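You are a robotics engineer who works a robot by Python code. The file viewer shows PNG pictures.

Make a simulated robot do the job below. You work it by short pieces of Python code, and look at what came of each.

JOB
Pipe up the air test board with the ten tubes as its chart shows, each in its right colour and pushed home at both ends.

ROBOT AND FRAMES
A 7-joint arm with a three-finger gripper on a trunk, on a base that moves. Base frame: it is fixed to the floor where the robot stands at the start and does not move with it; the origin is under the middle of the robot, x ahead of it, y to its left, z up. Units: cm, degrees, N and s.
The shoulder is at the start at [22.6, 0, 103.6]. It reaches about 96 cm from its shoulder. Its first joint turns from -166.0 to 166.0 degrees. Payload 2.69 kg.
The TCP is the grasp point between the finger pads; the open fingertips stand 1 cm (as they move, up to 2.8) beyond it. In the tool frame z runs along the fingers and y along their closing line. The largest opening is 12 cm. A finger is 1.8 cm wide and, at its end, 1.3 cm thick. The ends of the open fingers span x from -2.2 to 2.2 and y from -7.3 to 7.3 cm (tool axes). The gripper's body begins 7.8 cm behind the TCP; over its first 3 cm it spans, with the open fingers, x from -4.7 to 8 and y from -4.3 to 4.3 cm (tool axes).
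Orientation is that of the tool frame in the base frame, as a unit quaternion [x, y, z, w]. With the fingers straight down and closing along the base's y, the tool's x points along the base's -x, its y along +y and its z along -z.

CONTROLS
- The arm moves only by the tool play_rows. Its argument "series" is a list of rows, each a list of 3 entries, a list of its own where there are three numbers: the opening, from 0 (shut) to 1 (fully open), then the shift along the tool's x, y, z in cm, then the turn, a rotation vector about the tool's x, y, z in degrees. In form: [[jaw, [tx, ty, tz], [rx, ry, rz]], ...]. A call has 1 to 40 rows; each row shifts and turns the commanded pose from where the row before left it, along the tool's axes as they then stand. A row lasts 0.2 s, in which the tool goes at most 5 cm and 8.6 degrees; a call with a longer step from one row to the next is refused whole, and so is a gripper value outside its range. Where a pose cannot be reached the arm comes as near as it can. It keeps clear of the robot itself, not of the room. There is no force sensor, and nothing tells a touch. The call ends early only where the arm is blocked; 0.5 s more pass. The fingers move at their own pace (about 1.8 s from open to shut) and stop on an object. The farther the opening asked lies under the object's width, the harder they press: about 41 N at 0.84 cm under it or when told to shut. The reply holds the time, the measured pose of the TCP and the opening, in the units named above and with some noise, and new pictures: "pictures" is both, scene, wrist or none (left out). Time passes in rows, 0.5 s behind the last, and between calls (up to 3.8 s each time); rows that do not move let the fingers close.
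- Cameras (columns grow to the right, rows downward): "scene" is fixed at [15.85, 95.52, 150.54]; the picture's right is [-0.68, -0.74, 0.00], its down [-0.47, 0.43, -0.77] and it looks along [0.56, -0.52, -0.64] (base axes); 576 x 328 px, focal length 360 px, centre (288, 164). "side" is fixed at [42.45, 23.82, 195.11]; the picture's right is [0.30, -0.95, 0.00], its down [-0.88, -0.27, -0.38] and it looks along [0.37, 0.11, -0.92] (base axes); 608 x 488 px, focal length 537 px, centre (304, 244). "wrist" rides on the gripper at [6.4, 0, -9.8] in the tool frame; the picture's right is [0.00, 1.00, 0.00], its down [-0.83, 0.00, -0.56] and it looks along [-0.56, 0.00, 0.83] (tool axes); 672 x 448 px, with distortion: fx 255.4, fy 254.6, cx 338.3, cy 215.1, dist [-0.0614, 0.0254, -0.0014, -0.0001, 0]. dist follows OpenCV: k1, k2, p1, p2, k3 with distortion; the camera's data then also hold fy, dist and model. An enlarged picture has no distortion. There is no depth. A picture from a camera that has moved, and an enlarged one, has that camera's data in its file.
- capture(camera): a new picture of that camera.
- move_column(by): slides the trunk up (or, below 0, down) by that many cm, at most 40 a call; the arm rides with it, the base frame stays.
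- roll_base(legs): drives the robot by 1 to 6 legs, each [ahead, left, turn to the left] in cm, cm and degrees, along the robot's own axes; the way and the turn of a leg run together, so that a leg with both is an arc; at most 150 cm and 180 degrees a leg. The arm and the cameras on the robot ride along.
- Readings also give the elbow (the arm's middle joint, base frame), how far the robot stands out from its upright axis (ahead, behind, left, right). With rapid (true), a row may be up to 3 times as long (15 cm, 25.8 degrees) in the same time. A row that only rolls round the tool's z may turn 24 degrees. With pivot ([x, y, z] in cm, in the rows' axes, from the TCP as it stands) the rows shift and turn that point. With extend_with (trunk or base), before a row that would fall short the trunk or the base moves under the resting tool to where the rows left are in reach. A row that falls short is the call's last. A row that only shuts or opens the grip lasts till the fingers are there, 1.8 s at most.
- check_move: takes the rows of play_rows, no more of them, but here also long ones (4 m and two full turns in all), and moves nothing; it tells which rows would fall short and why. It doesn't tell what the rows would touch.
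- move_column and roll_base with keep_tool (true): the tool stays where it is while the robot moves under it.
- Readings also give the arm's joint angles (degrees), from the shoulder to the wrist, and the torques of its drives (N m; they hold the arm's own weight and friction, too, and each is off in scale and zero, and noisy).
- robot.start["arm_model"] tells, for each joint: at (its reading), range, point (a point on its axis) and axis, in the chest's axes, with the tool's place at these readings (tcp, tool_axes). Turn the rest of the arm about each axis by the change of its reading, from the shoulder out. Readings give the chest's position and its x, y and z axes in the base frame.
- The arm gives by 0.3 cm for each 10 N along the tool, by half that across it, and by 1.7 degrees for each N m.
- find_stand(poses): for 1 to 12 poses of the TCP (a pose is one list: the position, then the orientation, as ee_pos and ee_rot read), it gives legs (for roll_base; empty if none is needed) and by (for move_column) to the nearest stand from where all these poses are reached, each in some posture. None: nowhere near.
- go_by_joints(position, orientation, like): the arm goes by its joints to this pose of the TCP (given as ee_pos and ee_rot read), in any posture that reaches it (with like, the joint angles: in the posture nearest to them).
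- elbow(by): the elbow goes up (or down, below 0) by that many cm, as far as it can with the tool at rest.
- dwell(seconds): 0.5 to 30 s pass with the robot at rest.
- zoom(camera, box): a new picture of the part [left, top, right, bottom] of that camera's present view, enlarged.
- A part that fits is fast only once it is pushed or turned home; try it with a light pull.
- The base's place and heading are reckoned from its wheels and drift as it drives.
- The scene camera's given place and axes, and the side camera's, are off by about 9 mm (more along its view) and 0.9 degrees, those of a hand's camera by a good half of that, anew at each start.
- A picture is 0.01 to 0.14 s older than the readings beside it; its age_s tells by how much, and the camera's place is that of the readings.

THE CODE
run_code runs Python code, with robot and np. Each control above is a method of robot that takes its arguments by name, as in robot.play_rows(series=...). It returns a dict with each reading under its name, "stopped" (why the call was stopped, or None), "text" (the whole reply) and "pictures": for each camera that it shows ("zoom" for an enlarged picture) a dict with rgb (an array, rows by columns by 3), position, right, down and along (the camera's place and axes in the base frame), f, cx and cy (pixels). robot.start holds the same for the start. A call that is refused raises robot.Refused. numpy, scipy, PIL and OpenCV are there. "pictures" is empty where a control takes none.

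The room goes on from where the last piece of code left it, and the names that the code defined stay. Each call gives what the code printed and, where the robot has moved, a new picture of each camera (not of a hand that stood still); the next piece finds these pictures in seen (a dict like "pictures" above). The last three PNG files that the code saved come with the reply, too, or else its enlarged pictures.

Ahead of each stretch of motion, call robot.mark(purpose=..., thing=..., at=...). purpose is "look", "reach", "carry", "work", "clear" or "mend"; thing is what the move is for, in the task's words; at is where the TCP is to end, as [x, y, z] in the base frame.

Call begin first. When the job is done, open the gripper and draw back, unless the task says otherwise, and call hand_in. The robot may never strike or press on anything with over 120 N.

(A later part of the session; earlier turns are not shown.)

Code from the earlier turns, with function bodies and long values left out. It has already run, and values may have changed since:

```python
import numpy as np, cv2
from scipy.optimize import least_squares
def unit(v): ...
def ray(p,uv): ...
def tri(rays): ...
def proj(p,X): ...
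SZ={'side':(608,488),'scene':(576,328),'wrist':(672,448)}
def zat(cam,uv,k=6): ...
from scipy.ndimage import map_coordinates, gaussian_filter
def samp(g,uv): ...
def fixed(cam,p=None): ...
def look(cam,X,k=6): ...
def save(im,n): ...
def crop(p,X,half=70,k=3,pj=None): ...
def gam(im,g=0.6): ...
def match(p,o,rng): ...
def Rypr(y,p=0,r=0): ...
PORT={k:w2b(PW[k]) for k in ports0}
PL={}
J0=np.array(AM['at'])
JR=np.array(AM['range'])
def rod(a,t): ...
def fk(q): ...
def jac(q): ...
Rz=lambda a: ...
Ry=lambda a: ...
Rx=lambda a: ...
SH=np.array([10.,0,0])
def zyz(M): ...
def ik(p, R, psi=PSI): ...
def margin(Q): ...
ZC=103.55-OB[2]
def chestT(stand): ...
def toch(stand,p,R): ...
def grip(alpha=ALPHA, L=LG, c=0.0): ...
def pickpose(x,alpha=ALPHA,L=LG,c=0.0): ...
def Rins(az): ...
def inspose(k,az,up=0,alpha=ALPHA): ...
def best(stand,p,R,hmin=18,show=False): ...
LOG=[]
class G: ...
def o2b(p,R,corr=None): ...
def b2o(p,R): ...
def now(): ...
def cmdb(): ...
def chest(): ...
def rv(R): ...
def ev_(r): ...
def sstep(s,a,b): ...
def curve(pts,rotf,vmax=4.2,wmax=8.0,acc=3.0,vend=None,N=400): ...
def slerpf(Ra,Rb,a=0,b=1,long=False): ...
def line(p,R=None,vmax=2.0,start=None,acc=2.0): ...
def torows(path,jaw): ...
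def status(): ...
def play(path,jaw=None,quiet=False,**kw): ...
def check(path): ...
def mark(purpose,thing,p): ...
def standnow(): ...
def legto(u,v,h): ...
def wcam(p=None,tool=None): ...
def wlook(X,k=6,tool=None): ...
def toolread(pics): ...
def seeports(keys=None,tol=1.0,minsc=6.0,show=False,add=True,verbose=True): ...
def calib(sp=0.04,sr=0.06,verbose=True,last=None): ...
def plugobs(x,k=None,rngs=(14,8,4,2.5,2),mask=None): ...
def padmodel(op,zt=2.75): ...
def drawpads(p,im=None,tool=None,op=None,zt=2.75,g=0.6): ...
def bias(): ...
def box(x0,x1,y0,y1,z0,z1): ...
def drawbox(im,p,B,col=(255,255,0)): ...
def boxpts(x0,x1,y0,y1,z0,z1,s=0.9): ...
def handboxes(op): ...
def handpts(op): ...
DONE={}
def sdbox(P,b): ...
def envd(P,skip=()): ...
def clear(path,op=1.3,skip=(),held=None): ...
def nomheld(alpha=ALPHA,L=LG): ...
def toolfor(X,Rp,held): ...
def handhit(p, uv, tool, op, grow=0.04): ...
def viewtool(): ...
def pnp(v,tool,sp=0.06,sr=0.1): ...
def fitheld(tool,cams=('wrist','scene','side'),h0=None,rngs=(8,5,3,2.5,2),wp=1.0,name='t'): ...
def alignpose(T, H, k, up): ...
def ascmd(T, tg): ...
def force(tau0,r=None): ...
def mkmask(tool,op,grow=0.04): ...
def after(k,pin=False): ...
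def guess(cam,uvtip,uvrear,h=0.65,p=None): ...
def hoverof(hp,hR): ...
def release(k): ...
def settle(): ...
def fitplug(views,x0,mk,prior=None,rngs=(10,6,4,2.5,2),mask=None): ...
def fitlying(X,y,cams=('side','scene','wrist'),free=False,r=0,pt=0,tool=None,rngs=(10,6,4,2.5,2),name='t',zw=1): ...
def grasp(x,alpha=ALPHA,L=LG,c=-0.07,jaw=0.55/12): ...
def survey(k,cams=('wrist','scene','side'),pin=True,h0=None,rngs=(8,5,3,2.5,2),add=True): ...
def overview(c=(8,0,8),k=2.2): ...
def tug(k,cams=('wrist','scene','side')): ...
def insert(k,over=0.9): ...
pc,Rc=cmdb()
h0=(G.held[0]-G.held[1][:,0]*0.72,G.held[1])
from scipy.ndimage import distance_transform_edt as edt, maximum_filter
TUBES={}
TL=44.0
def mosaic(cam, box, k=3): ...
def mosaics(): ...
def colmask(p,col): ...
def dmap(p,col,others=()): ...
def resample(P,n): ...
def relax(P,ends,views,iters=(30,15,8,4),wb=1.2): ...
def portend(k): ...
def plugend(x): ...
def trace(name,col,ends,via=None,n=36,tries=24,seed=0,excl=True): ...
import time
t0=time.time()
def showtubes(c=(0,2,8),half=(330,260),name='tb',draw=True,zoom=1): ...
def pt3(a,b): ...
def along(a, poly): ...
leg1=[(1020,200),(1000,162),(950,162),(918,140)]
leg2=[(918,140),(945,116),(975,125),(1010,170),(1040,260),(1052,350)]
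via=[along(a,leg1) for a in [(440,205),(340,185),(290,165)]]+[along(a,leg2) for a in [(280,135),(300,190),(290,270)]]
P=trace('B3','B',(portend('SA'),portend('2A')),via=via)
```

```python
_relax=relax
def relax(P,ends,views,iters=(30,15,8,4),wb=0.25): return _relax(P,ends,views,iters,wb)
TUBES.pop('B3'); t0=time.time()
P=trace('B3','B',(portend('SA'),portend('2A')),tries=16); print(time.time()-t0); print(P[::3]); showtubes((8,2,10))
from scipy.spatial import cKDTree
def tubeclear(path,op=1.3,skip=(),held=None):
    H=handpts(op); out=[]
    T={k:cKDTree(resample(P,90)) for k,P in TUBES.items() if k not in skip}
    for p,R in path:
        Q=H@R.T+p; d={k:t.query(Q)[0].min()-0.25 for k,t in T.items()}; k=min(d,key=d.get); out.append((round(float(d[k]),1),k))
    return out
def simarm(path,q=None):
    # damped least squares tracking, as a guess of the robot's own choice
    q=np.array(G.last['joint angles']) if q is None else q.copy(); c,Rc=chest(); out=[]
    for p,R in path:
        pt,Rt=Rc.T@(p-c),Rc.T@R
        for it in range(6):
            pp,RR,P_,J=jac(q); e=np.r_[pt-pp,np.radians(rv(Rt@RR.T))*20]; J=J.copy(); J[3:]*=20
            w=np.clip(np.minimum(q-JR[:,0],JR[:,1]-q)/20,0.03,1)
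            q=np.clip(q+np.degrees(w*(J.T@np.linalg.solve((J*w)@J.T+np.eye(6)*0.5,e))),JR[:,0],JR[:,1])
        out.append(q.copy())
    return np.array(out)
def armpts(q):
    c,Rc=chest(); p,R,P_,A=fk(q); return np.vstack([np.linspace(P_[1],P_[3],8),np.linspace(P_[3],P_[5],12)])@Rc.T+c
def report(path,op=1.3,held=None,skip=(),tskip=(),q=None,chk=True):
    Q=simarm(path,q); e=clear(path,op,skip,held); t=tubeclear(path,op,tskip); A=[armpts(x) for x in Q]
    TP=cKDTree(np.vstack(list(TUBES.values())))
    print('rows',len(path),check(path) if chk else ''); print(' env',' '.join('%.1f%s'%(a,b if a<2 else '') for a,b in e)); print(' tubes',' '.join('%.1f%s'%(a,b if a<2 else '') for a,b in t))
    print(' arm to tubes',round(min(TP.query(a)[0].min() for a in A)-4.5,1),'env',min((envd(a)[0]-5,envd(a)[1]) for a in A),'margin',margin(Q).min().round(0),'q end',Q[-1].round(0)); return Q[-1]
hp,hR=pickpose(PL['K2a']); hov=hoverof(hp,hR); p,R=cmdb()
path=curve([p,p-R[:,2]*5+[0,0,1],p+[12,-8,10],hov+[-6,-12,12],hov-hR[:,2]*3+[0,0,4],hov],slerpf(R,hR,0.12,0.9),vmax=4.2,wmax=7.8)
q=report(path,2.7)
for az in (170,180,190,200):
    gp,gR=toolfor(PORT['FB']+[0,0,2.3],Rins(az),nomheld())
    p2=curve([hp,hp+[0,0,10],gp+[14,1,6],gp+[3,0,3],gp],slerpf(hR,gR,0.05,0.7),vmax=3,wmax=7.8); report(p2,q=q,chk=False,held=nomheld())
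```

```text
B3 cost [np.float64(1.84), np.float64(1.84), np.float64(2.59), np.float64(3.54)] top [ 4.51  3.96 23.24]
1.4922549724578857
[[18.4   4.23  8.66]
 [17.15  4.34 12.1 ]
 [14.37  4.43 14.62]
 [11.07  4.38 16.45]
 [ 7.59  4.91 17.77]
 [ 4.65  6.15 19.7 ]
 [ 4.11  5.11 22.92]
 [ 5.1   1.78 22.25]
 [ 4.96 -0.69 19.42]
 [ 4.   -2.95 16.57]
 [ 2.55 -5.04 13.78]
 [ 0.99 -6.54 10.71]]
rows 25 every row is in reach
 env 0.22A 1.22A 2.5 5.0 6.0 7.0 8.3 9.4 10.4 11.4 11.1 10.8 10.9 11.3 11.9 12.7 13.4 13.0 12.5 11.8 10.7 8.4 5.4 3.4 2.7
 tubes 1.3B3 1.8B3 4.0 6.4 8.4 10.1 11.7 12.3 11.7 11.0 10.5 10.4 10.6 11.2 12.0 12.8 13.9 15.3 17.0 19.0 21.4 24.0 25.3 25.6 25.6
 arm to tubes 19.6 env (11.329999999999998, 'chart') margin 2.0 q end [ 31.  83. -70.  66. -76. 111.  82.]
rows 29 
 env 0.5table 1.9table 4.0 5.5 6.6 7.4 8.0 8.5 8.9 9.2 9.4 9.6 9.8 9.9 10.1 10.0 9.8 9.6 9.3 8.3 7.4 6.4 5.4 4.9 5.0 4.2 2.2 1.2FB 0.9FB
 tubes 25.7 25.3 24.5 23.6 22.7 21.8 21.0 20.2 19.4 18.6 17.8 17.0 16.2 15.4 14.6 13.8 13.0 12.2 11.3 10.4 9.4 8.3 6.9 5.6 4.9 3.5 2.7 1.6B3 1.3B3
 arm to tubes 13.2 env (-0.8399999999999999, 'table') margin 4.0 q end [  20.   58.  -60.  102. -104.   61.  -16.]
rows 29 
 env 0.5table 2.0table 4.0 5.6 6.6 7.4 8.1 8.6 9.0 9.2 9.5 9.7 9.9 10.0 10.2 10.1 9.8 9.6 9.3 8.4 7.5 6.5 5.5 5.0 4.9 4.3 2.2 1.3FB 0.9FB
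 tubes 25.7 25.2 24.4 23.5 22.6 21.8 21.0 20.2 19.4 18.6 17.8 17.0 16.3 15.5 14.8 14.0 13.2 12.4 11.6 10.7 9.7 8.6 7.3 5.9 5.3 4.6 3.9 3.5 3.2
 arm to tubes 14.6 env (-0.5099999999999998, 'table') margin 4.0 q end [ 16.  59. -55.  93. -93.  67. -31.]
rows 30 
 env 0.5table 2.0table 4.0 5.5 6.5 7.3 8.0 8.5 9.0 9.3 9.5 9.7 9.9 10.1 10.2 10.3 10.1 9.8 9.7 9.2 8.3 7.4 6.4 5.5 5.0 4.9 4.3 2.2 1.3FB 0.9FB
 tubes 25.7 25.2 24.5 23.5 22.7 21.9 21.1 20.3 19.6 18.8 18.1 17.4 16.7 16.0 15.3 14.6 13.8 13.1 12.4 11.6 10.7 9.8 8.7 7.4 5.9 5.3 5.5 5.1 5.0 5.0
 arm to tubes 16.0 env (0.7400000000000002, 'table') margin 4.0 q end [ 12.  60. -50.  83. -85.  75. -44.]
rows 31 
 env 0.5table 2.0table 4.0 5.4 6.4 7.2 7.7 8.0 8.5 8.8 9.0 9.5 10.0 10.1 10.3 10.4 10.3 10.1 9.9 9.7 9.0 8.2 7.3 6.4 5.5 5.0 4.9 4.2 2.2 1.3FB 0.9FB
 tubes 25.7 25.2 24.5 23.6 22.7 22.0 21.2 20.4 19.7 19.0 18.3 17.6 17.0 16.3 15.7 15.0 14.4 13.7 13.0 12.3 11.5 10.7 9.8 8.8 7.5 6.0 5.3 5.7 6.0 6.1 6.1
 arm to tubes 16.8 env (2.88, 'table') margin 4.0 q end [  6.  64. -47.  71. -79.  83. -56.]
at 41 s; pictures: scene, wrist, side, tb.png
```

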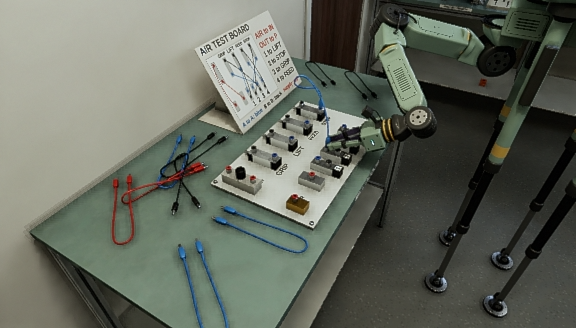

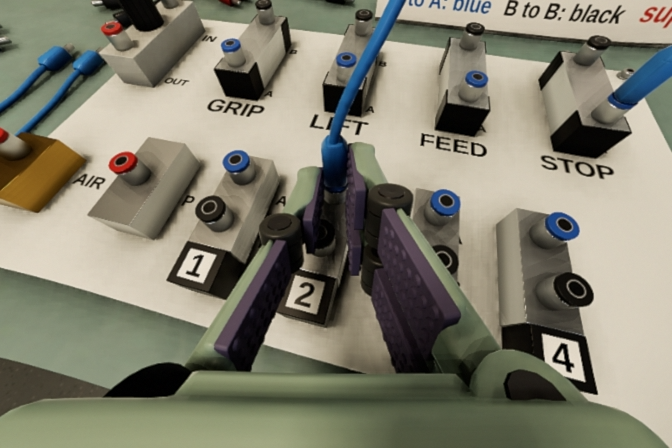

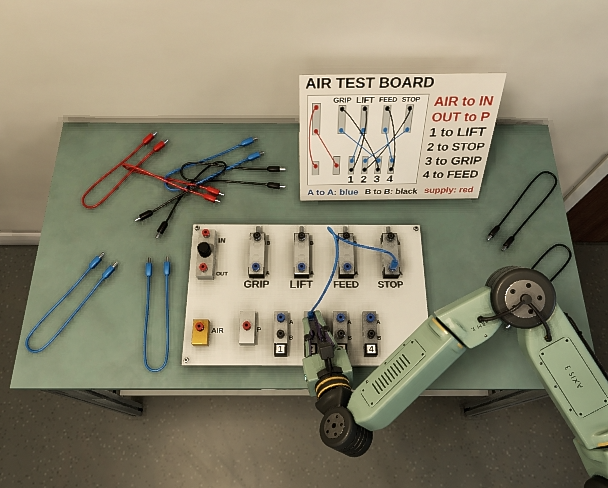

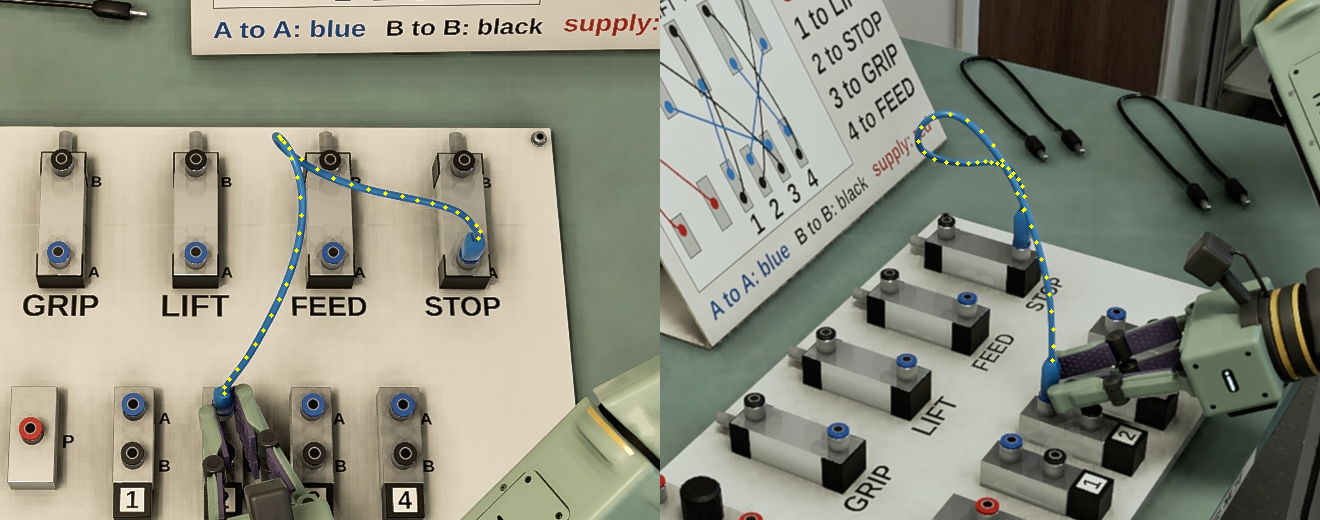

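```python
def swivel(q):
    p,R,P_,A=fk(q); w=unit(P_[5]-SH); up=unit(np.array([0,0,1.])-w*w[2]); sd=np.cross(w,up); e=P_[3]-SH
    return np.degrees(np.arctan2(e@sd,e@up)),P_[3][2]+ZC
print(swivel(J0))
for s,r,c in LOG:
    q=np.array(r['joint angles']); ch=np.array(r['chest axes']).T; p,R,_,_=fk(q)
    print(r['t'],q,np.round(swivel(q),1),'fk err',ch@p+r['chest position']-r['ee_pos'],r['chest position'][2])
r=robot.check_move(series=torows(path,G.jaw)); print({k:v for k,v in r.items() if k!='pictures'})
print(simarm(path)[::3].round(0))
```

```text
(np.float64(92.95289526621228), np.float64(37.2046355834492))
9.4 [ 26.1 110.5 -98.9  99.6 -45.9  91.5  61.6] [68.7 33.9] fk err [ 0.22 -0.11  0.12] 103.55
10.9 [  25.5  108.2 -101.5  100.9  -48.6   88.6   61.9] [68.8 32.4] fk err [ 0.08 -0.02  0.11] 103.57
11.9 [  25.5  108.2 -101.6  100.9  -48.6   88.6   61.9] [68.7 32.4] fk err [ 0.05 -0.01 -0.05] 103.55
16.3 [   5.1  109.9 -100.8  127.7 -133.7  102.3  121.2] [67.5 33.5] fk err [0.01 0.05 0.11] 103.55
19.1 [   4.3  108.1 -103.8  128.5 -138.1  103.   124.7] [67.7 32.2] fk err [ 0.03 -0.07  0.03] 103.57
20.1 [   4.1  107.6 -104.5  128.4 -138.6  103.1  125.1] [67.8 31.9] fk err [ 0.07 -0.07 -0.06] 103.56
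20.9 [   3.9  107.5 -104.7  128.3 -139.   103.3  125.2] [67.8 31.8] fk err [ 0.03 -0.05  0.06] 103.63
21.8 [   4.5  107.8 -103.6  128.1 -137.3  102.5  124.2] [68.1 32.1] fk err [ 0.12 -0.05 -0.02] 103.53
22.6 [   4.6  107.9 -103.2  128.2 -137.3  102.5  124. ] [68.2 32.1] fk err [-0.17 -0.02  0.04] 103.57
26.9 [ 21.3 104.4 -97.   91.7 -56.8 103.6  43.6] [74.8 30.4] fk err [ 0.05  0.05 -0.01] 103.7
28.2 [ 21.8 102.7 -98.5  92.7 -58.3 101.5  44.4] [75.  29.2] fk err [ 0.06 -0.05 -0.06] 103.71
29.4 [ 21.8 102.7 -98.5  92.8 -58.3 101.4  44.4] [75.  29.2] fk err [-0.   -0.01 -0.09] 103.7
34.5 [ -24.2  109.6 -105.1  111.7 -129.5  102.7  122.1] [65.5 33.1] fk err [ 0.07 -0.12  0.04] 103.52
36.8 [ -24.7  108.1 -107.3  112.2 -132.1  102.8  124.1] [65.4 32. ] fk err [ 0.01 -0.07 -0.03] 103.54
37.9 [ -25.   107.5 -108.1  112.2 -133.3  103.1  124.9] [65.4 31.6] fk err [-0.09  0.03 -0.01] 103.48
39.2 [ -25.8  106.4 -109.6  111.9 -135.1  103.7  125.9] [65.4 30.9] fk err [-0.02 -0.09 -0.07] 103.52
40.6 [ -24.4  107.1 -107.7  112.4 -132.8  102.3  124.4] [66.  31.4] fk err [ 0.19 -0.04 -0.09] 103.42
{'stopped': None, 'text': 'every row is in reach', 'every row is in reach': ''}
[[ -25.  108. -107.  113. -132.  103.  124.]
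 [ -19.  114.  -98.  126. -122.  110.  129.]
 [   1.  112.  -80.  136. -110.  109.  128.]
 [  17.  104.  -68.  134.  -99.  106.  121.]
 [  27.   96.  -62.  125.  -88.  105.  115.]
 [  33.   90.  -61.  112.  -78.  107.  109.]
 [  35.   88.  -63.   93.  -70.  110.  102.]
 [  32.   89.  -70.   68.  -69.  113.   87.]
 [  31.   83.  -70.   66.  -76.  111.   82.]]
at 41 s; pictures: scene, wrist, side
```

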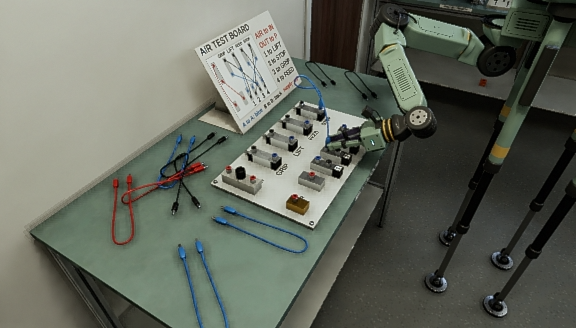

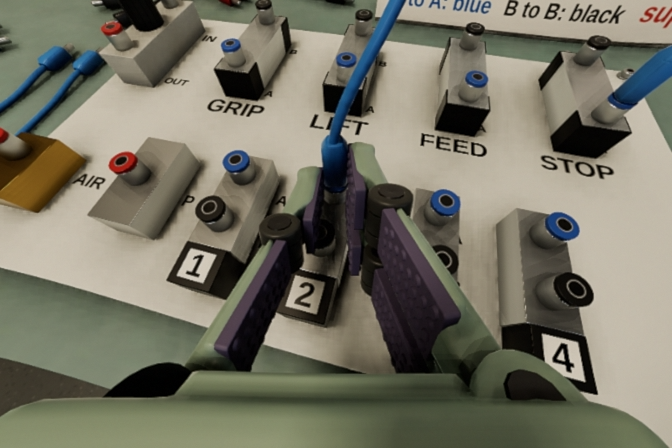

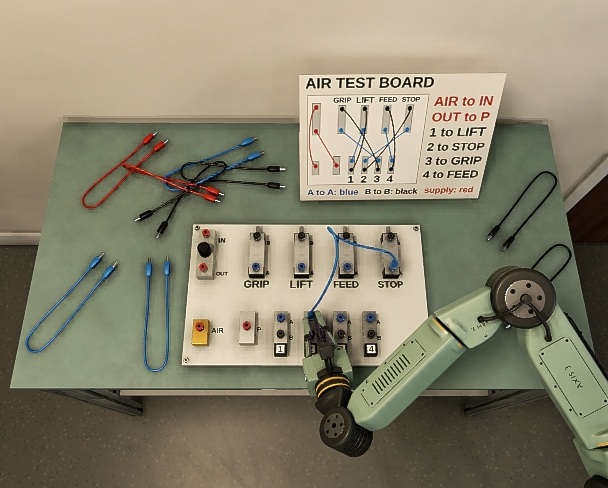

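```python
def simarm(path,q=None,mode=0,kn=0.0,W=None):
    q=np.array(G.last['joint angles']) if q is None else q.copy(); c,Rc=chest(); out=[]; W=np.ones(7) if W is None else np.array(W,float)
    for p,R in path:
        pt,Rt=Rc.T@(p-c),Rc.T@R
        for it in range(5):
            pp,RR,P_,J=jac(q); e=np.r_[pt-pp,np.radians(rv(Rt@RR.T))*20]; J=J.copy(); J[3:]*=20
            dq=W*(J.T@np.linalg.solve((J*W)@J.T+np.eye(6)*0.3,e))
            if it<2 and mode:
                n=np.linalg.svd(J)[2][-1]
                g={1:np.radians(J0-q),2:np.radians(JR.mean(1)-q)}[mode]; dq=dq+n*(n@g)*kn
            q=np.clip(q+np.degrees(dq),JR[:,0],JR[:,1])
        out.append(q.copy())
    return np.array(out)
Lg={r['t']:(np.array(r['joint angles']),o2b(*c)) for s,r,c in LOG}
def oldpath(t0,t1,kind):
    (p,R),(g,gR)=Lg[t0][1],Lg[t1][1]
    if kind==1: return curve([p,p+[0,0,9],g+[2,-2,9],g+[0,0,3],g],slerpf(R,gR,0.08,0.92),vmax=3,wmax=7)
    if kind==2: return curve([p,p-R[:,2]*5,p-R[:,2]*6+[7,0,6],g-gR[:,2]*3+[0,0,6],g],slerpf(R,gR,0.1,0.88),vmax=3.2,wmax=7.5)
    return curve([p,p+[0,-1,11],(p+g)/2+[0,-5,11],g+[0,0,6],g],slerpf(R,gR,0.08,0.85),vmax=3.2,wmax=7.5)
OP=[(11.9,16.3,oldpath(11.9,16.3,1)),(22.6,26.9,oldpath(22.6,26.9,2)),(29.4,34.5,oldpath(29.4,34.5,3))]
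for mode,kn in [(0,0),(1,.01),(1,.03),(1,.1),(1,.5),(2,.01),(2,.05)]:
    print(mode,kn,[(round(swivel(simarm(pa,Lg[a][0],mode,kn)[-1])[0]),round(swivel(Lg[b][0])[0])) for a,b,pa in OP])
```

```text
0 0 [(56, 67), (90, 75), (58, 65)]
1 0.01 [(62, 67), (88, 75), (64, 65)]
1 0.03 [(74, 67), (84, 75), (78, 65)]
1 0.1 [(100, 67), (66, 75), (99, 65)]
1 0.5 [(112, 67), (59, 75), (108, 65)]
2 0.01 [(58, 67), (89, 75), (60, 65)]
2 0.05 [(67, 67), (85, 75), (69, 65)]
at 41 s; pictures: none, as the robot has not moved
```

```python
def simarm(path,q=None,ps=69):
    q=np.array(G.last['joint angles']) if q is None else q.copy(); c,Rc=chest(); out=[]
    for p,R in path:
        pt,Rt=Rc.T@(p-c),Rc.T@R
        Q,s,E=ik(pt,Rt,np.arange(0,130,2.))
        if len(Q)==0: out.append(q*0+999); continue
        cost=((Q-q)**2).sum(1)*0.05+(s-ps)**2*0.3+np.clip(12-margin(Q),0,None)**2*3; q=Q[cost.argmin()]; out.append(q)
    return np.array(out)
print([(simarm(pa,Lg[a][0])[-1].round(0),Lg[b][0]) for a,b,pa in OP])
q=report(path,2.7)
G.thing='blue tube, plug in valve 2 A'; release('2A')
G.thing='black tube, plug for FEED B'; mark('reach',G.thing,hp)
play(path+[path[-1]]); print(swivel(np.array(G.last['joint angles'])))
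T=settle(); x=fitlying(PL['K2a'][:3],PL['K2a'][3],tool=T)
for az in (185,195):
    gp,gR=toolfor(PORT['FB']+[0,0,2.3],Rins(az),nomheld())
    p2=curve([hp,hp+[0,0,10],gp+[14,1,6],gp+[3,0,3],gp],slerpf(hR,gR,0.05,0.7),vmax=3,wmax=7.8); report(p2,held=nomheld())
```

```text
[(array([   5.,  110., -100.,  128., -134.,  103.,  121.]), array([   5.1,  109.9, -100.8,  127.7, -133.7,  102.3,  121.2])), (array([  21.,  110., -102.,   92.,  -52.,  100.,   40.]), array([ 21.3, 104.4, -97. ,  91.7, -56.8, 103.6,  43.6])), (array([ -24.,  109., -105.,  112., -130.,  103.,  122.]), array([ -24.2,  109.6, -105.1,  111.7, -129.5,  102.7,  122.1]))]
rows 25 every row is in reach
 env 0.22A 1.22A 2.5 5.0 6.0 7.0 8.3 9.4 10.4 11.4 11.1 10.8 10.9 11.3 11.9 12.7 13.4 13.0 12.5 11.8 10.7 8.4 5.4 3.4 2.7
 tubes 1.3B3 1.8B3 4.0 6.4 8.4 10.1 11.7 12.3 11.7 11.0 10.5 10.4 10.6 11.2 12.0 12.8 13.9 15.3 17.0 19.0 21.4 24.0 25.3 25.6 25.6
 arm to tubes 19.6 env (11.34, 'chart') margin 6.0 q end [  32.  105. -104.   66.  -44.   92.   71.]
t 46.8 tcp [44.26 15.84  6.18] err [-0.   -0.01  0.01] [-0.03  0.13  0.04] open 2.68 q [ 34.  93. -86.  66. -61. 101.  78.] tau [ 0.38 20.29  7.52  1.29  0.95  0.37 -0.09] stop None
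(np.float64(91.08756117629832), np.float64(24.191317936727398))
plug [  42.31   13.65    0.65 -131.43   -0.02    0.03] hand off [-0.05  0.03  0.07] sd [0.01 0.01 0.   0.1  0.09 0.1 ] rms 0.44
rows 30 every row is in reach
 env 0.5table 1.9table 4.0 5.5 6.5 7.3 8.0 8.5 8.9 9.2 9.5 9.7 9.8 10.0 10.2 10.3 10.0 9.8 9.6 9.1 8.2 7.3 6.4 5.5 4.9 5.0 4.2 2.2 1.3FB 0.9FB
 tubes 25.7 25.3 24.5 23.6 22.7 21.9 21.1 20.3 19.6 18.8 18.1 17.4 16.6 15.9 15.2 14.5 13.8 13.0 12.2 11.4 10.6 9.6 8.5 7.2 5.8 5.3 5.1 4.5 4.4 4.2
 arm to tubes 15.4 env (10.54, 'chart') margin 11.0 q end [  23.  104. -105.   88.  -15.   34.  -73.]
rows 31 every row is in reach
 env 0.5table 1.9table 3.9 5.4 6.4 7.2 7.9 8.2 8.8 9.1 9.4 9.7 9.9 10.1 10.2 10.3 10.3 10.0 9.8 9.7 9.0 8.1 7.2 6.3 5.4 4.9 5.0 4.2 2.2 1.2FB 0.9FB
 tubes 25.7 25.3 24.5 23.6 22.8 22.0 21.2 20.5 19.7 19.0 18.3 17.6 17.0 16.3 15.6 15.0 14.3 13.6 12.9 12.2 11.4 10.6 9.7 8.7 7.3 5.9 5.3 5.6 5.6 5.5 5.6
 arm to tubes 17.1 env (10.0, 'chart') margin 12.0 q end [  18.  102. -106.   77.  -11.   49.  -82.]
at 47 s; pictures: scene, wrist, side, t.png
```

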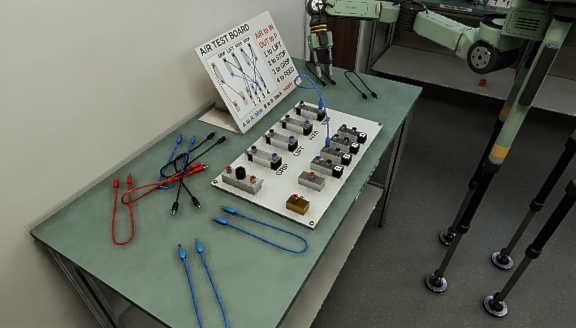

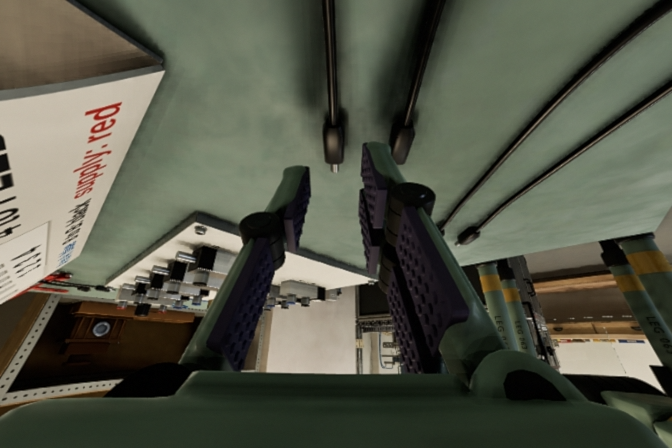

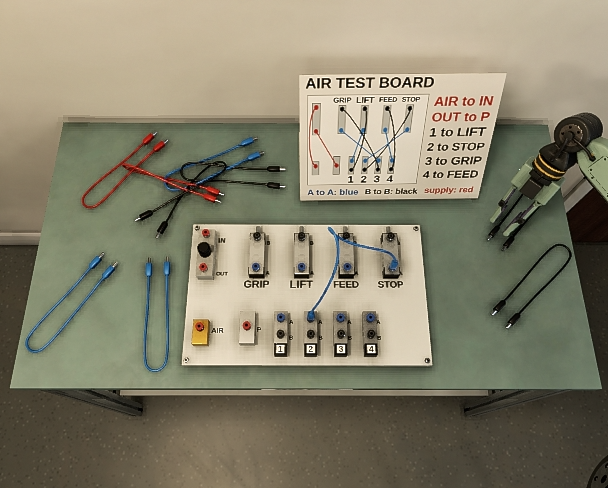

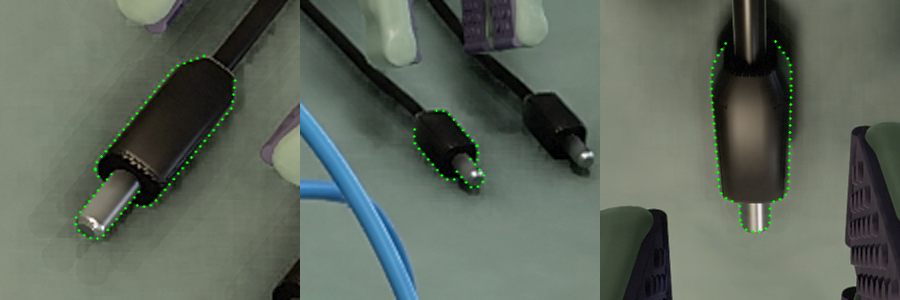

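```python
simarm_ps=simarm
def simarm(path,q=None,par=None):
    par=G.par if par is None else par
    q=np.array(G.last['joint angles']) if q is None else q.copy(); c,Rc=chest(); out=[]; W=np.exp(np.r_[par[:4],0,0,0]); ke=np.exp(par[4])
    for p,R in path:
        pt,Rt=Rc.T@(p-c),Rc.T@R
        for it in range(3):
            pp,RR,P_,J=jac(q); e=np.r_[pt-pp,np.radians(rv(Rt@RR.T))*20]; Je=np.zeros((3,7)); Je[:,:3]=np.cross(J[3:,:3].T,P_[3]-P_[:3]).T/36
            J=J.copy(); J[3:]*=20; m=np.minimum(q-JR[:,0],JR[:,1]-q)
            Mi=np.linalg.inv(np.diag(W*(1+(6/np.maximum(m,.3))**2))+ke*Je.T@Je)
            q=np.clip(q+np.degrees(Mi@J.T@np.linalg.solve(J@Mi@J.T+np.eye(6)*0.01,e)),JR[:,0],JR[:,1])
        out.append(q.copy())
    return np.array(out)
HIST=[(Lg[a][0],pa,Lg[b][0]) for a,b,pa in OP]+[(Lg[40.6][0],path,np.array(G.last['joint angles']))]
(p,R),(g,gR)=Lg[9.4][1],Lg[9.4][1]; ps_=np.array([56.9,-9.0,30.95]); Rs_=Rz(.3)@np.array([[0,-1,0],[-1,0,0],[0,0,-1.]])
HIST.append((J0.copy(),curve([ps_,(ps_+g)/2+[0,0,4],g-gR[:,2]*6,g],slerpf(Rs_,gR,0,0.9)),Lg[9.4][0]))
def er(par): return np.array([swivel(simarm(pa,q0,par)[-1])[0]-swivel(q1)[0] for q0,pa,q1 in HIST])
for par in ([0,0,0,0,-9],[1,1,1,1,-9],[1.5,1.5,1,1,-9],[0,0,0,0,1],[0,0,0,0,2]): print(par,er(np.array(par,float)))
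s=least_squares(lambda x:np.r_[er(x),(x-[.7,.7,.7,.7,0])*0.7],[.7,.7,.7,.7,0],diff_step=0.02,max_nfev=12); print(s.x,s.fun); G.par=s.x
for az in (185,195):
    gp,gR=toolfor(PORT['FB']+[0,0,2.3],Rins(az),nomheld())
    p2=curve([hp,hp+[0,0,10],gp+[14,1,6],gp+[3,0,3],gp],slerpf(hR,gR,0.05,0.7),vmax=3,wmax=7.8); q=report(p2,held=nomheld(),chk=False); print(swivel(q))
```

```text
[0, 0, 0, 0, -9] [-15.52  15.19 -16.78  21.16  35.2 ]
[1, 1, 1, 1, -9] [-13.93   9.93 -10.97   9.42  27.65]
[1.5, 1.5, 1, 1, -9] [-11.69   6.89  -7.11   7.79  14.35]
[0, 0, 0, 0, 1] [-14.12   9.66  -8.95  18.51  14.21]
[0, 0, 0, 0, 2] [-9.01  4.14 -4.13 20.02 -4.5 ]
[2.17 3.15 1.38 0.7  0.17] [-3.1  -0.73  1.89  0.09 -0.04  1.03  1.72  0.47 -0.    0.12]
rows 30 
 env 0.5table 1.9table 4.0 5.5 6.5 7.3 8.0 8.5 8.9 9.2 9.5 9.7 9.8 10.0 10.2 10.3 10.0 9.8 9.6 9.1 8.2 7.3 6.4 5.5 4.9 5.0 4.2 2.2 1.3FB 0.9FB
 tubes 25.7 25.3 24.5 23.6 22.7 21.9 21.1 20.3 19.6 18.8 18.1 17.4 16.6 15.9 15.2 14.5 13.8 13.0 12.2 11.4 10.6 9.6 8.5 7.2 5.8 5.3 5.1 4.5 4.4 4.2
 arm to tubes 15.4 env (10.53, 'chart') margin 14.0 q end [ 25.  88. -89.  88. -48.  42. -51.]
(np.float64(92.25882948141472), np.float64(20.841232645743016))
rows 31 
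 env 0.5table 1.9table 3.9 5.4 6.4 7.2 7.9 8.2 8.8 9.1 9.4 9.7 9.9 10.1 10.2 10.3 10.3 10.0 9.8 9.7 9.0 8.1 7.2 6.3 5.4 4.9 5.0 4.2 2.2 1.2FB 0.9FB
 tubes 25.7 25.3 24.5 23.6 22.8 22.0 21.2 20.5 19.7 19.0 18.3 17.6 17.0 16.3 15.6 15.0 14.3 13.6 12.9 12.2 11.4 10.6 9.7 8.7 7.3 5.9 5.3 5.6 5.6 5.5 5.6
 arm to tubes 17.1 env (10.01, 'chart') margin 14.0 q end [ 20.  88. -88.  77. -39.  55. -65.]
(np.float64(93.07254381839766), np.float64(20.675702813523422))
at 47 s; pictures: none, as the robot has not moved
```

```python
az=186
print(clear([toolfor(PORT['FB'],Rins(az),nomheld())],skip=('FB','c8')))
grasp(x); assert 1.1<G.last['opening']<1.5
gp,gR=toolfor(PORT['FB']+[0,0,2.3],Rins(az),G.held); p,R=cmdb()
path=curve([p,p+[0,0,10],gp+[14,1,6],gp+[3,0,3],gp],slerpf(R,gR,0.05,0.75),vmax=3.2,wmax=8)
def go(path,jaw=None):
    q0=np.array(G.last['joint angles']); play(path+[path[-1]],jaw); G.tau0=np.array(G.last['joint torques']); print('swivel, elbow h',np.round(swivel(np.array(G.last['joint angles'])),0))
    G.lastmove=(q0,path,np.array(G.last['joint angles']))
mark('carry','black tube, plug to FEED B',gp); go(path)
T,H=survey('FB'); overview((25,8,8))
```

```text
[(1.62, 'rod8')]
t 49.5 tcp [43.81 15.54  3.61] err [ 0.03 -0.08  0.09] [-0.05 -0.03 -0.09] open 1.31 q [ 33.  92. -88.  66. -62. 100.  78.] tau [ 0.24 18.37  6.43  1.17  0.81  0.42 -0.24] stop None
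t 55.7 tcp [11.47 11.71 10.3 ] err [ 0.03 -0.03 -0.03] [-0.29  0.29 -0.07] open 1.31 q [ 20.  68. -65.  87. -76.  62. -41.] tau [ 0.61 17.96  7.71  4.04  1.11 -1.38 -0.19] stop None
swivel, elbow h [123.  10.]
['GB', 'GA', 'LB', 'LA', 'FA', 'P', '1A', '1B', '2B', '3A']
pnp [-0.13  0.14  0.01 -0.06 -0.    0.  ] res 0.005893281806459535
held [ 0.03 -0.08  0.13  0.78 -0.3  -0.75] sd [0.01 0.   0.   0.59 0.15 0.1 ] rms 0.45
face [ 0.12 -0.12  2.18] tip [ 0.12 -0.15  0.8 ] dir [ 0.   -0.02 -1.  ] true-cmd [-0.02 -0.05 -0.1 ]
at 56 s; pictures: scene, wrist, side, t.png, v1.png, v2.png
```

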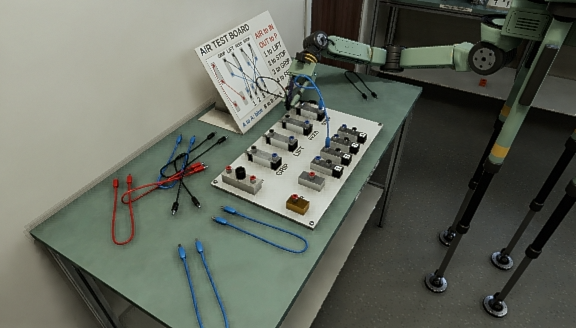

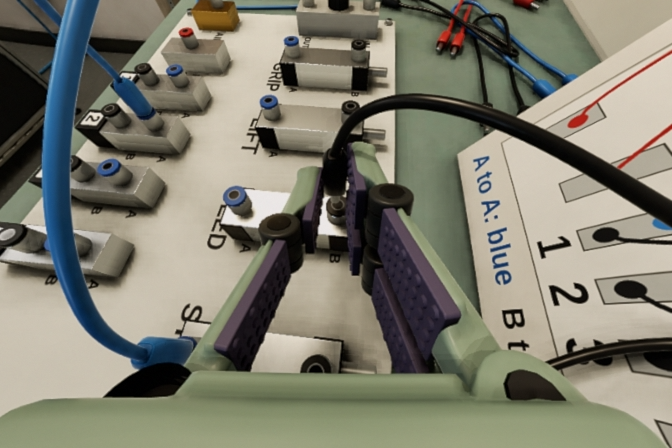

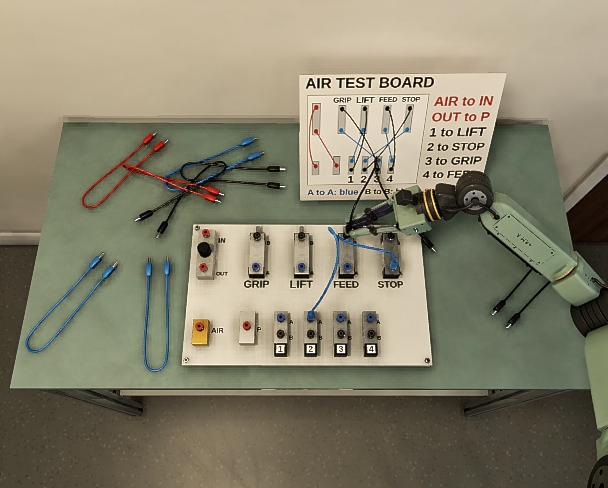

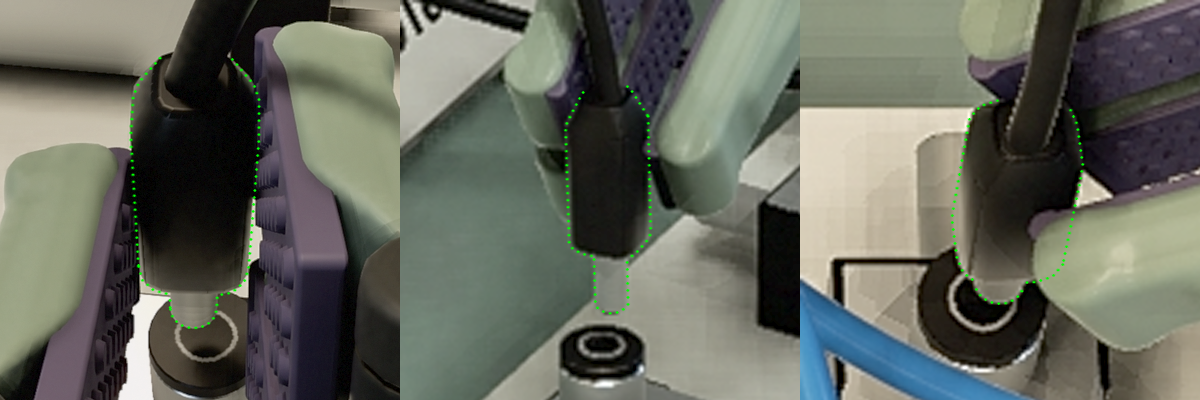

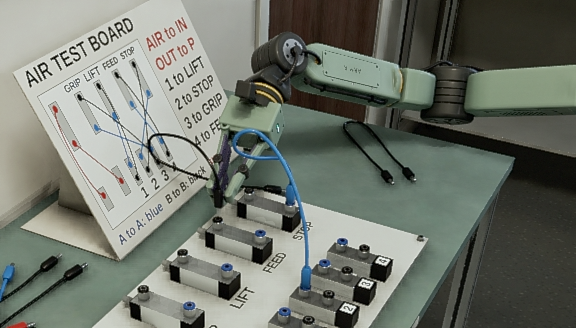

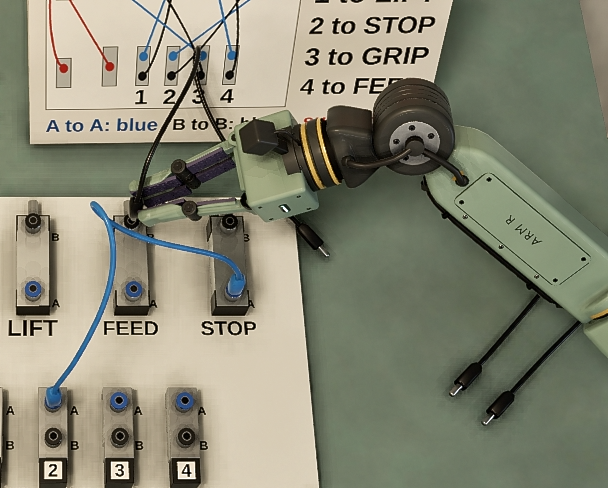

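```python
HIST.append(G.lastmove)
def elbow(by):
    r=robot.elbow(by=by); G.last=r; LOG.append((G.stand,{k:v for k,v in r.items() if k!='pictures'},G.cmd)); G.tau0=np.array(r['joint torques'])
    if r['stopped']: print(r['text'])
    status(); print('swivel, elbow h',np.round(swivel(np.array(r['joint angles'])),0))
G.held=G.H
mark('carry','black tube, plug to FEED B',cmdb()[0]); elbow(22)
T,H=survey('FB')
```

```text
t 57.6 tcp [11.48 11.67 10.29] err [ 0.04 -0.06 -0.04] [ 0.06 -0.29 -0.02] open 1.31 q [  21.  107. -109.   87.   -6.   35.  -80.] tau [ 0.42 17.24  8.87 -1.32  1.07 -0.16 -0.16] stop None
swivel, elbow h [65. 31.]
['GB', 'GA', 'LB', 'LA', 'FA', 'P', '1A', '1B', '2B', '3A']
pnp [-0.22  0.07  0.    0.04  0.11  0.02] res 0.0051917428501529
held [ 0.01 -0.   -0.01 -0.23 -0.02  0.15] sd [0.01 0.   0.   0.61 0.16 0.1 ] rms 0.45
face [ 0.13 -0.17  2.16] tip [ 0.14 -0.18  0.78] dir [ 0.01 -0.01 -1.  ] true-cmd [-0.01 -0.1  -0.09]
at 58 s; pictures: scene, wrist, side, t.png
```

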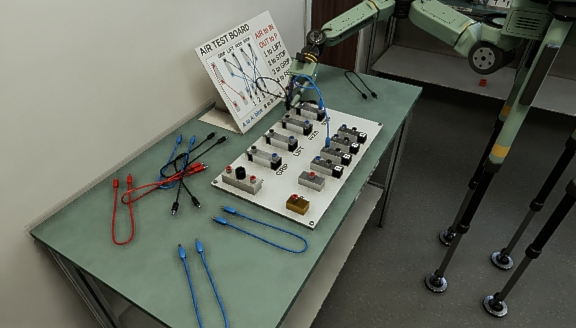

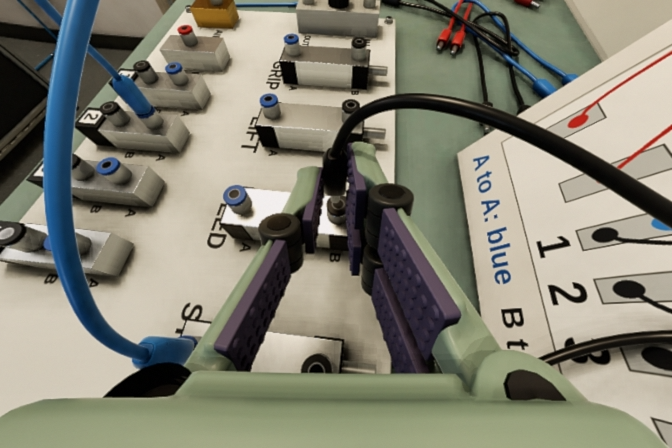

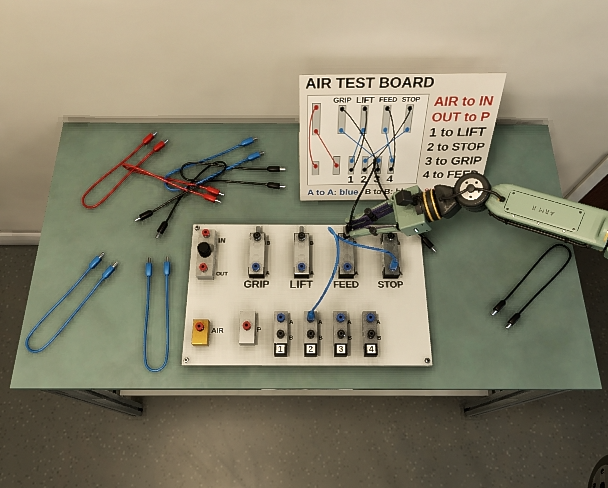

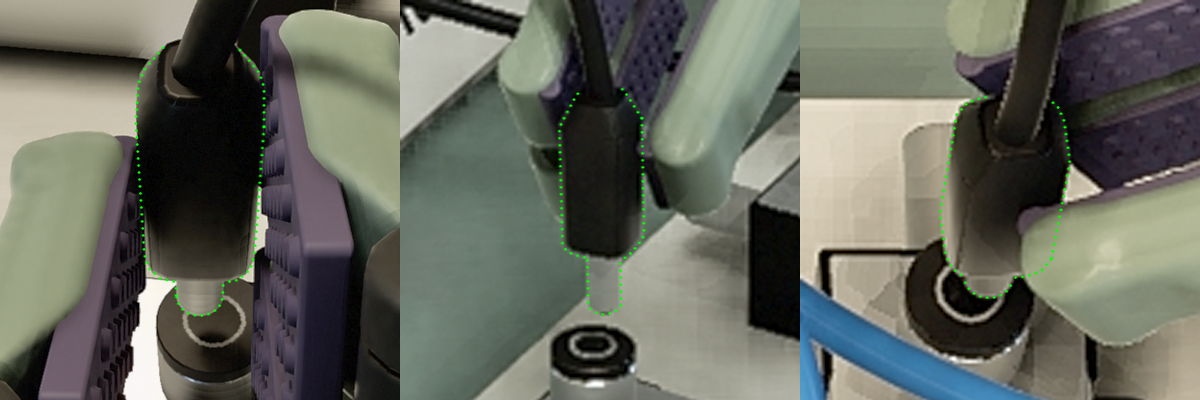

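```python
if insert('FB'):
    f=tug('FB'); save(np.hstack(G.ims),'t0'); DONE['FB']='K2a'
    print(proj(fixed('side'),(29,10,.65)))
    save(gam(look('side',np.array([27,13,0.]),6)['rgb']),'t2')
```

```text
stage1 face 0.51 F [ 2.16 -2.17  6.85]
stage2 face 0.14 F [ 0.9  -1.97 14.  ]
pull F [-0.32 -2.07 -4.6 ] face by reading 0.1
['GB', 'GA', 'LB', 'LA', 'FA', '1A', '1B', '2B', '3A', '3B']
pnp [-0.02  0.1   0.04 -0.03  0.09 -0.  ] res 0.006514506246482924
held [-0.03  0.01  0.02 -0.82 -0.14  0.35] sd [0.01 0.01 0.01 0.63 0.25 0.16] rms 0.45
face [-0.01  0.   -0.02] tip [-0.01 -0.   -1.4 ] dir [ 0. -0. -1.] true-cmd [-0.03 -0.08 -0.44]
[[434.55 250.16]]
at 62 s; pictures: scene, wrist, side, t.png, t0.png, t2.png
```

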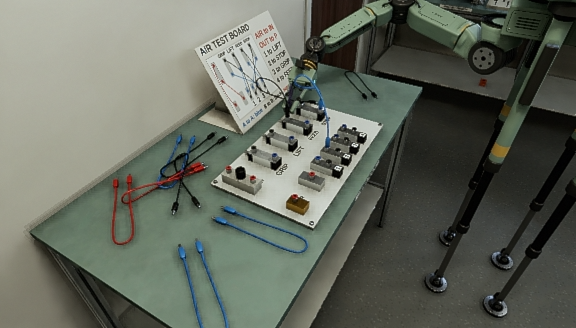

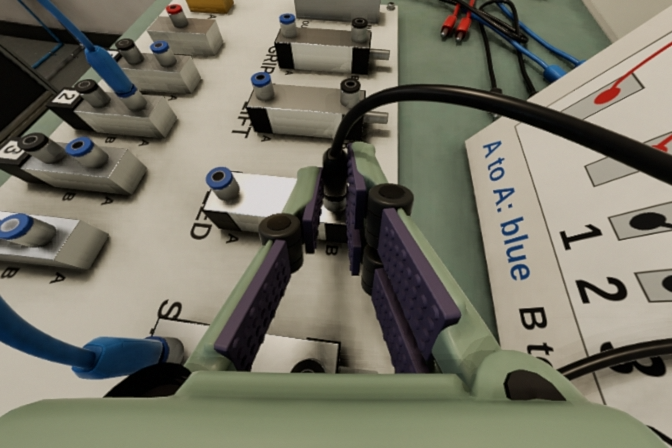

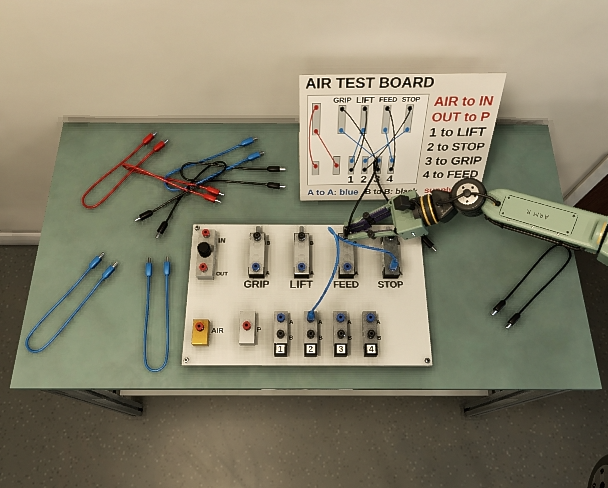

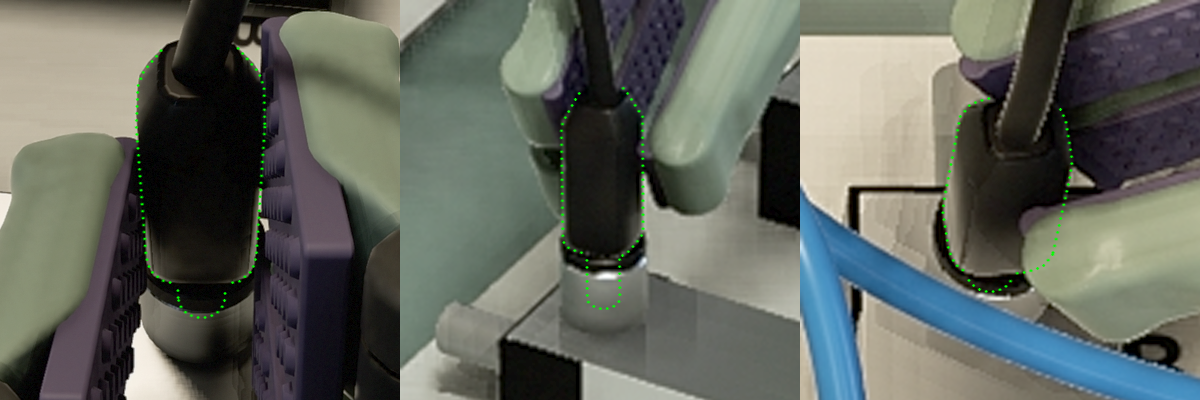

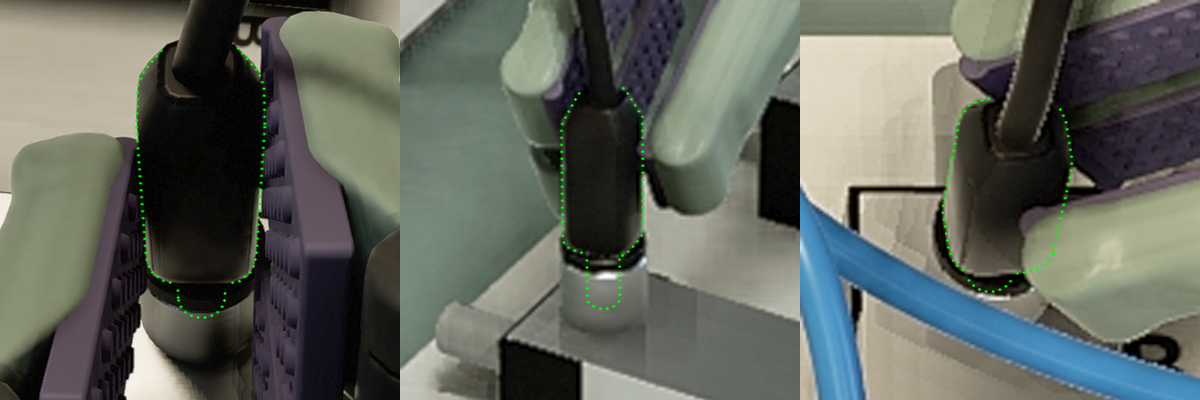

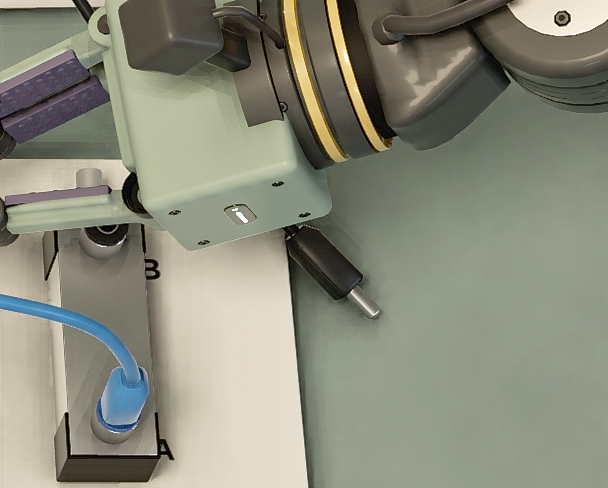

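```python
z=look('side',np.array([27,13,0.]),6); X,y=guess('side',(379,317),(293,230),h=1.0,p=z); print(X,y)
x=fitlying(X,y,cams=('side','scene'),free=True,pt=12,tool=G.T)
save(gam(crop(look('scene',x[:3]),x[:3],120,3)['rgb']),'t2')
mosaics(); trace('K2','K',(portend('FB'),plugend(x))); showtubes((18,12,8))
```

```text
length 4.62
[28.36 10.77  1.  ] -50.318335206387935
plug [ 28.38  11.01   0.58 -38.88  21.67  10.81] hand off [0. 0. 0.] sd [0.01 0.01 0.02 0.42 0.6  0.86] rms 0.48
K2 cost [np.float64(6.46), np.float64(6.49), np.float64(6.71), np.float64(7.47)] top [ 9.33 13.49 11.05]
at 62 s; pictures: t.png, t2.png, tb.png
```

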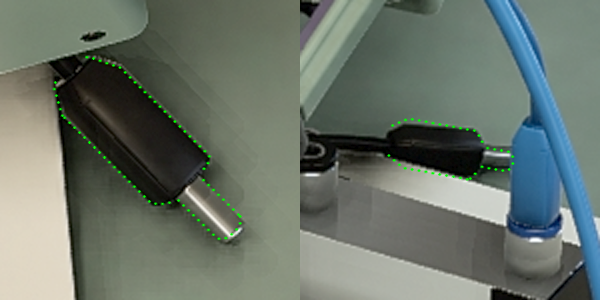

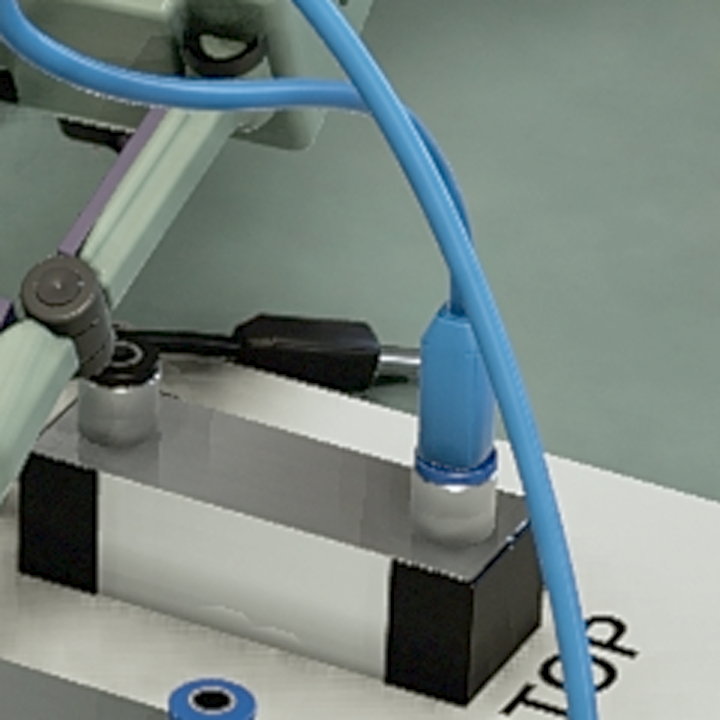

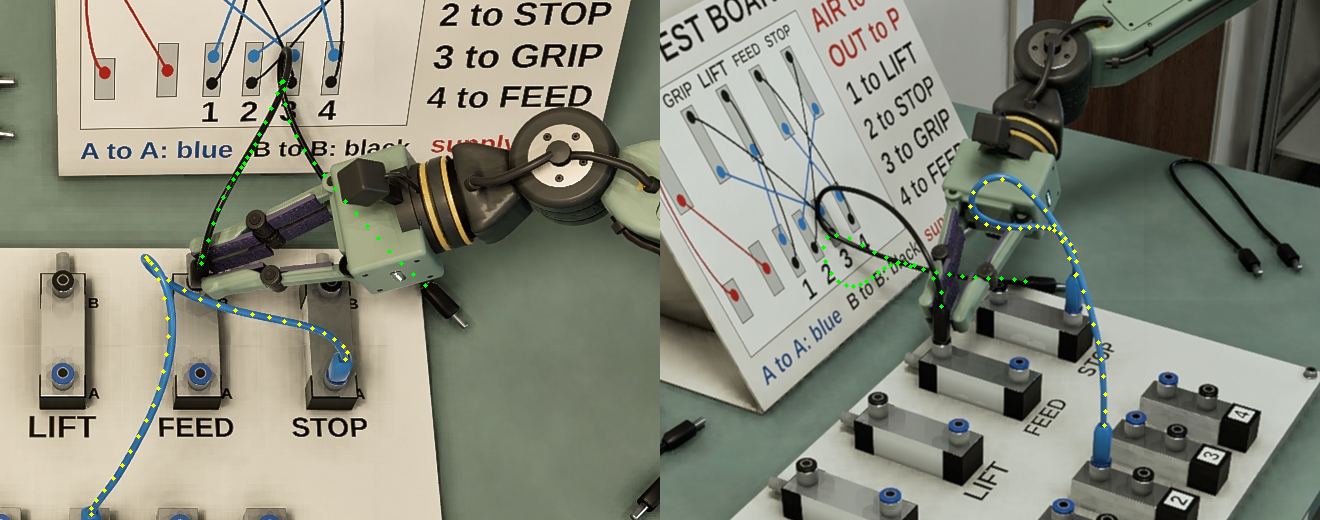

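```python
l1=[(940,290),(915,230),(880,200),(840,187),(820,200),(825,228)]; l2=[(820,200),(825,228),(870,255),(930,272)]
via=[along(a,l1) for a in [(215,210),(255,130),(284,52)]]+[along(a,l2) for a in [(290,110),(325,172)]]
trace('K2','K',(portend('FB'),plugend(x)),via=via); showtubes((18,12,8))
def er(par): return np.array([swivel(simarm(pa,q0,par)[-1])[0]-swivel(q1)[0] for q0,pa,q1 in HIST])
print(er(G.par))
hp,hR=pickpose(x,c=0.1); hov=hp-hR[:,2]*2.6; p,R=cmdb()
path=curve([p,p-R[:,2]*6,p-R[:,2]*9+[5,0,2],hov-hR[:,2]*7,hov],slerpf(R,hR,0.2,0.92),vmax=3,wmax=7.5)
report(path,2.7); print(clear([(hp,hR)],2.7),clear([(hp,hR)],1.3),tubeclear([(hp,hR)],2.7,skip=('K2',)))
```

```text
[ 9.29 13.55 13.03] 0.0
[12.15 19.12 14.37] 0.01
[15.04 27.33 11.17] 0.03
[15.89 24.77  7.11] 0.01
[18.66 20.77  4.75] 0.0
K2 cost [np.float64(3.58)] top [11.82 17.69 14.01]
[ -3.15  -0.77   1.85   0.46   0.17 -28.92]
rows 18 every row is in reach
 env 0.4FB 1.2FB 3.5 3.4 3.1 3.4 4.0 4.7 5.1 5.7 6.0 5.9 5.6 5.2 4.8 4.2 2.7 2.2
 tubes 1.1K2 1.4K2 2.5 3.4 4.3 5.1 5.4 5.5 5.8 6.1 6.4 6.7 6.9 6.4 5.2 3.6 2.4 2.0
 arm to tubes 13.2 env (12.190000000000001, 'chart') margin 8.0 q end [  11.  114. -106.   84.  -71.   87.   22.]
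[(-0.32, 'board')] [(-0.2, 'board')] [(5.5, 'B3')]
at 62 s; pictures: scene, wrist, side, tb.png
```

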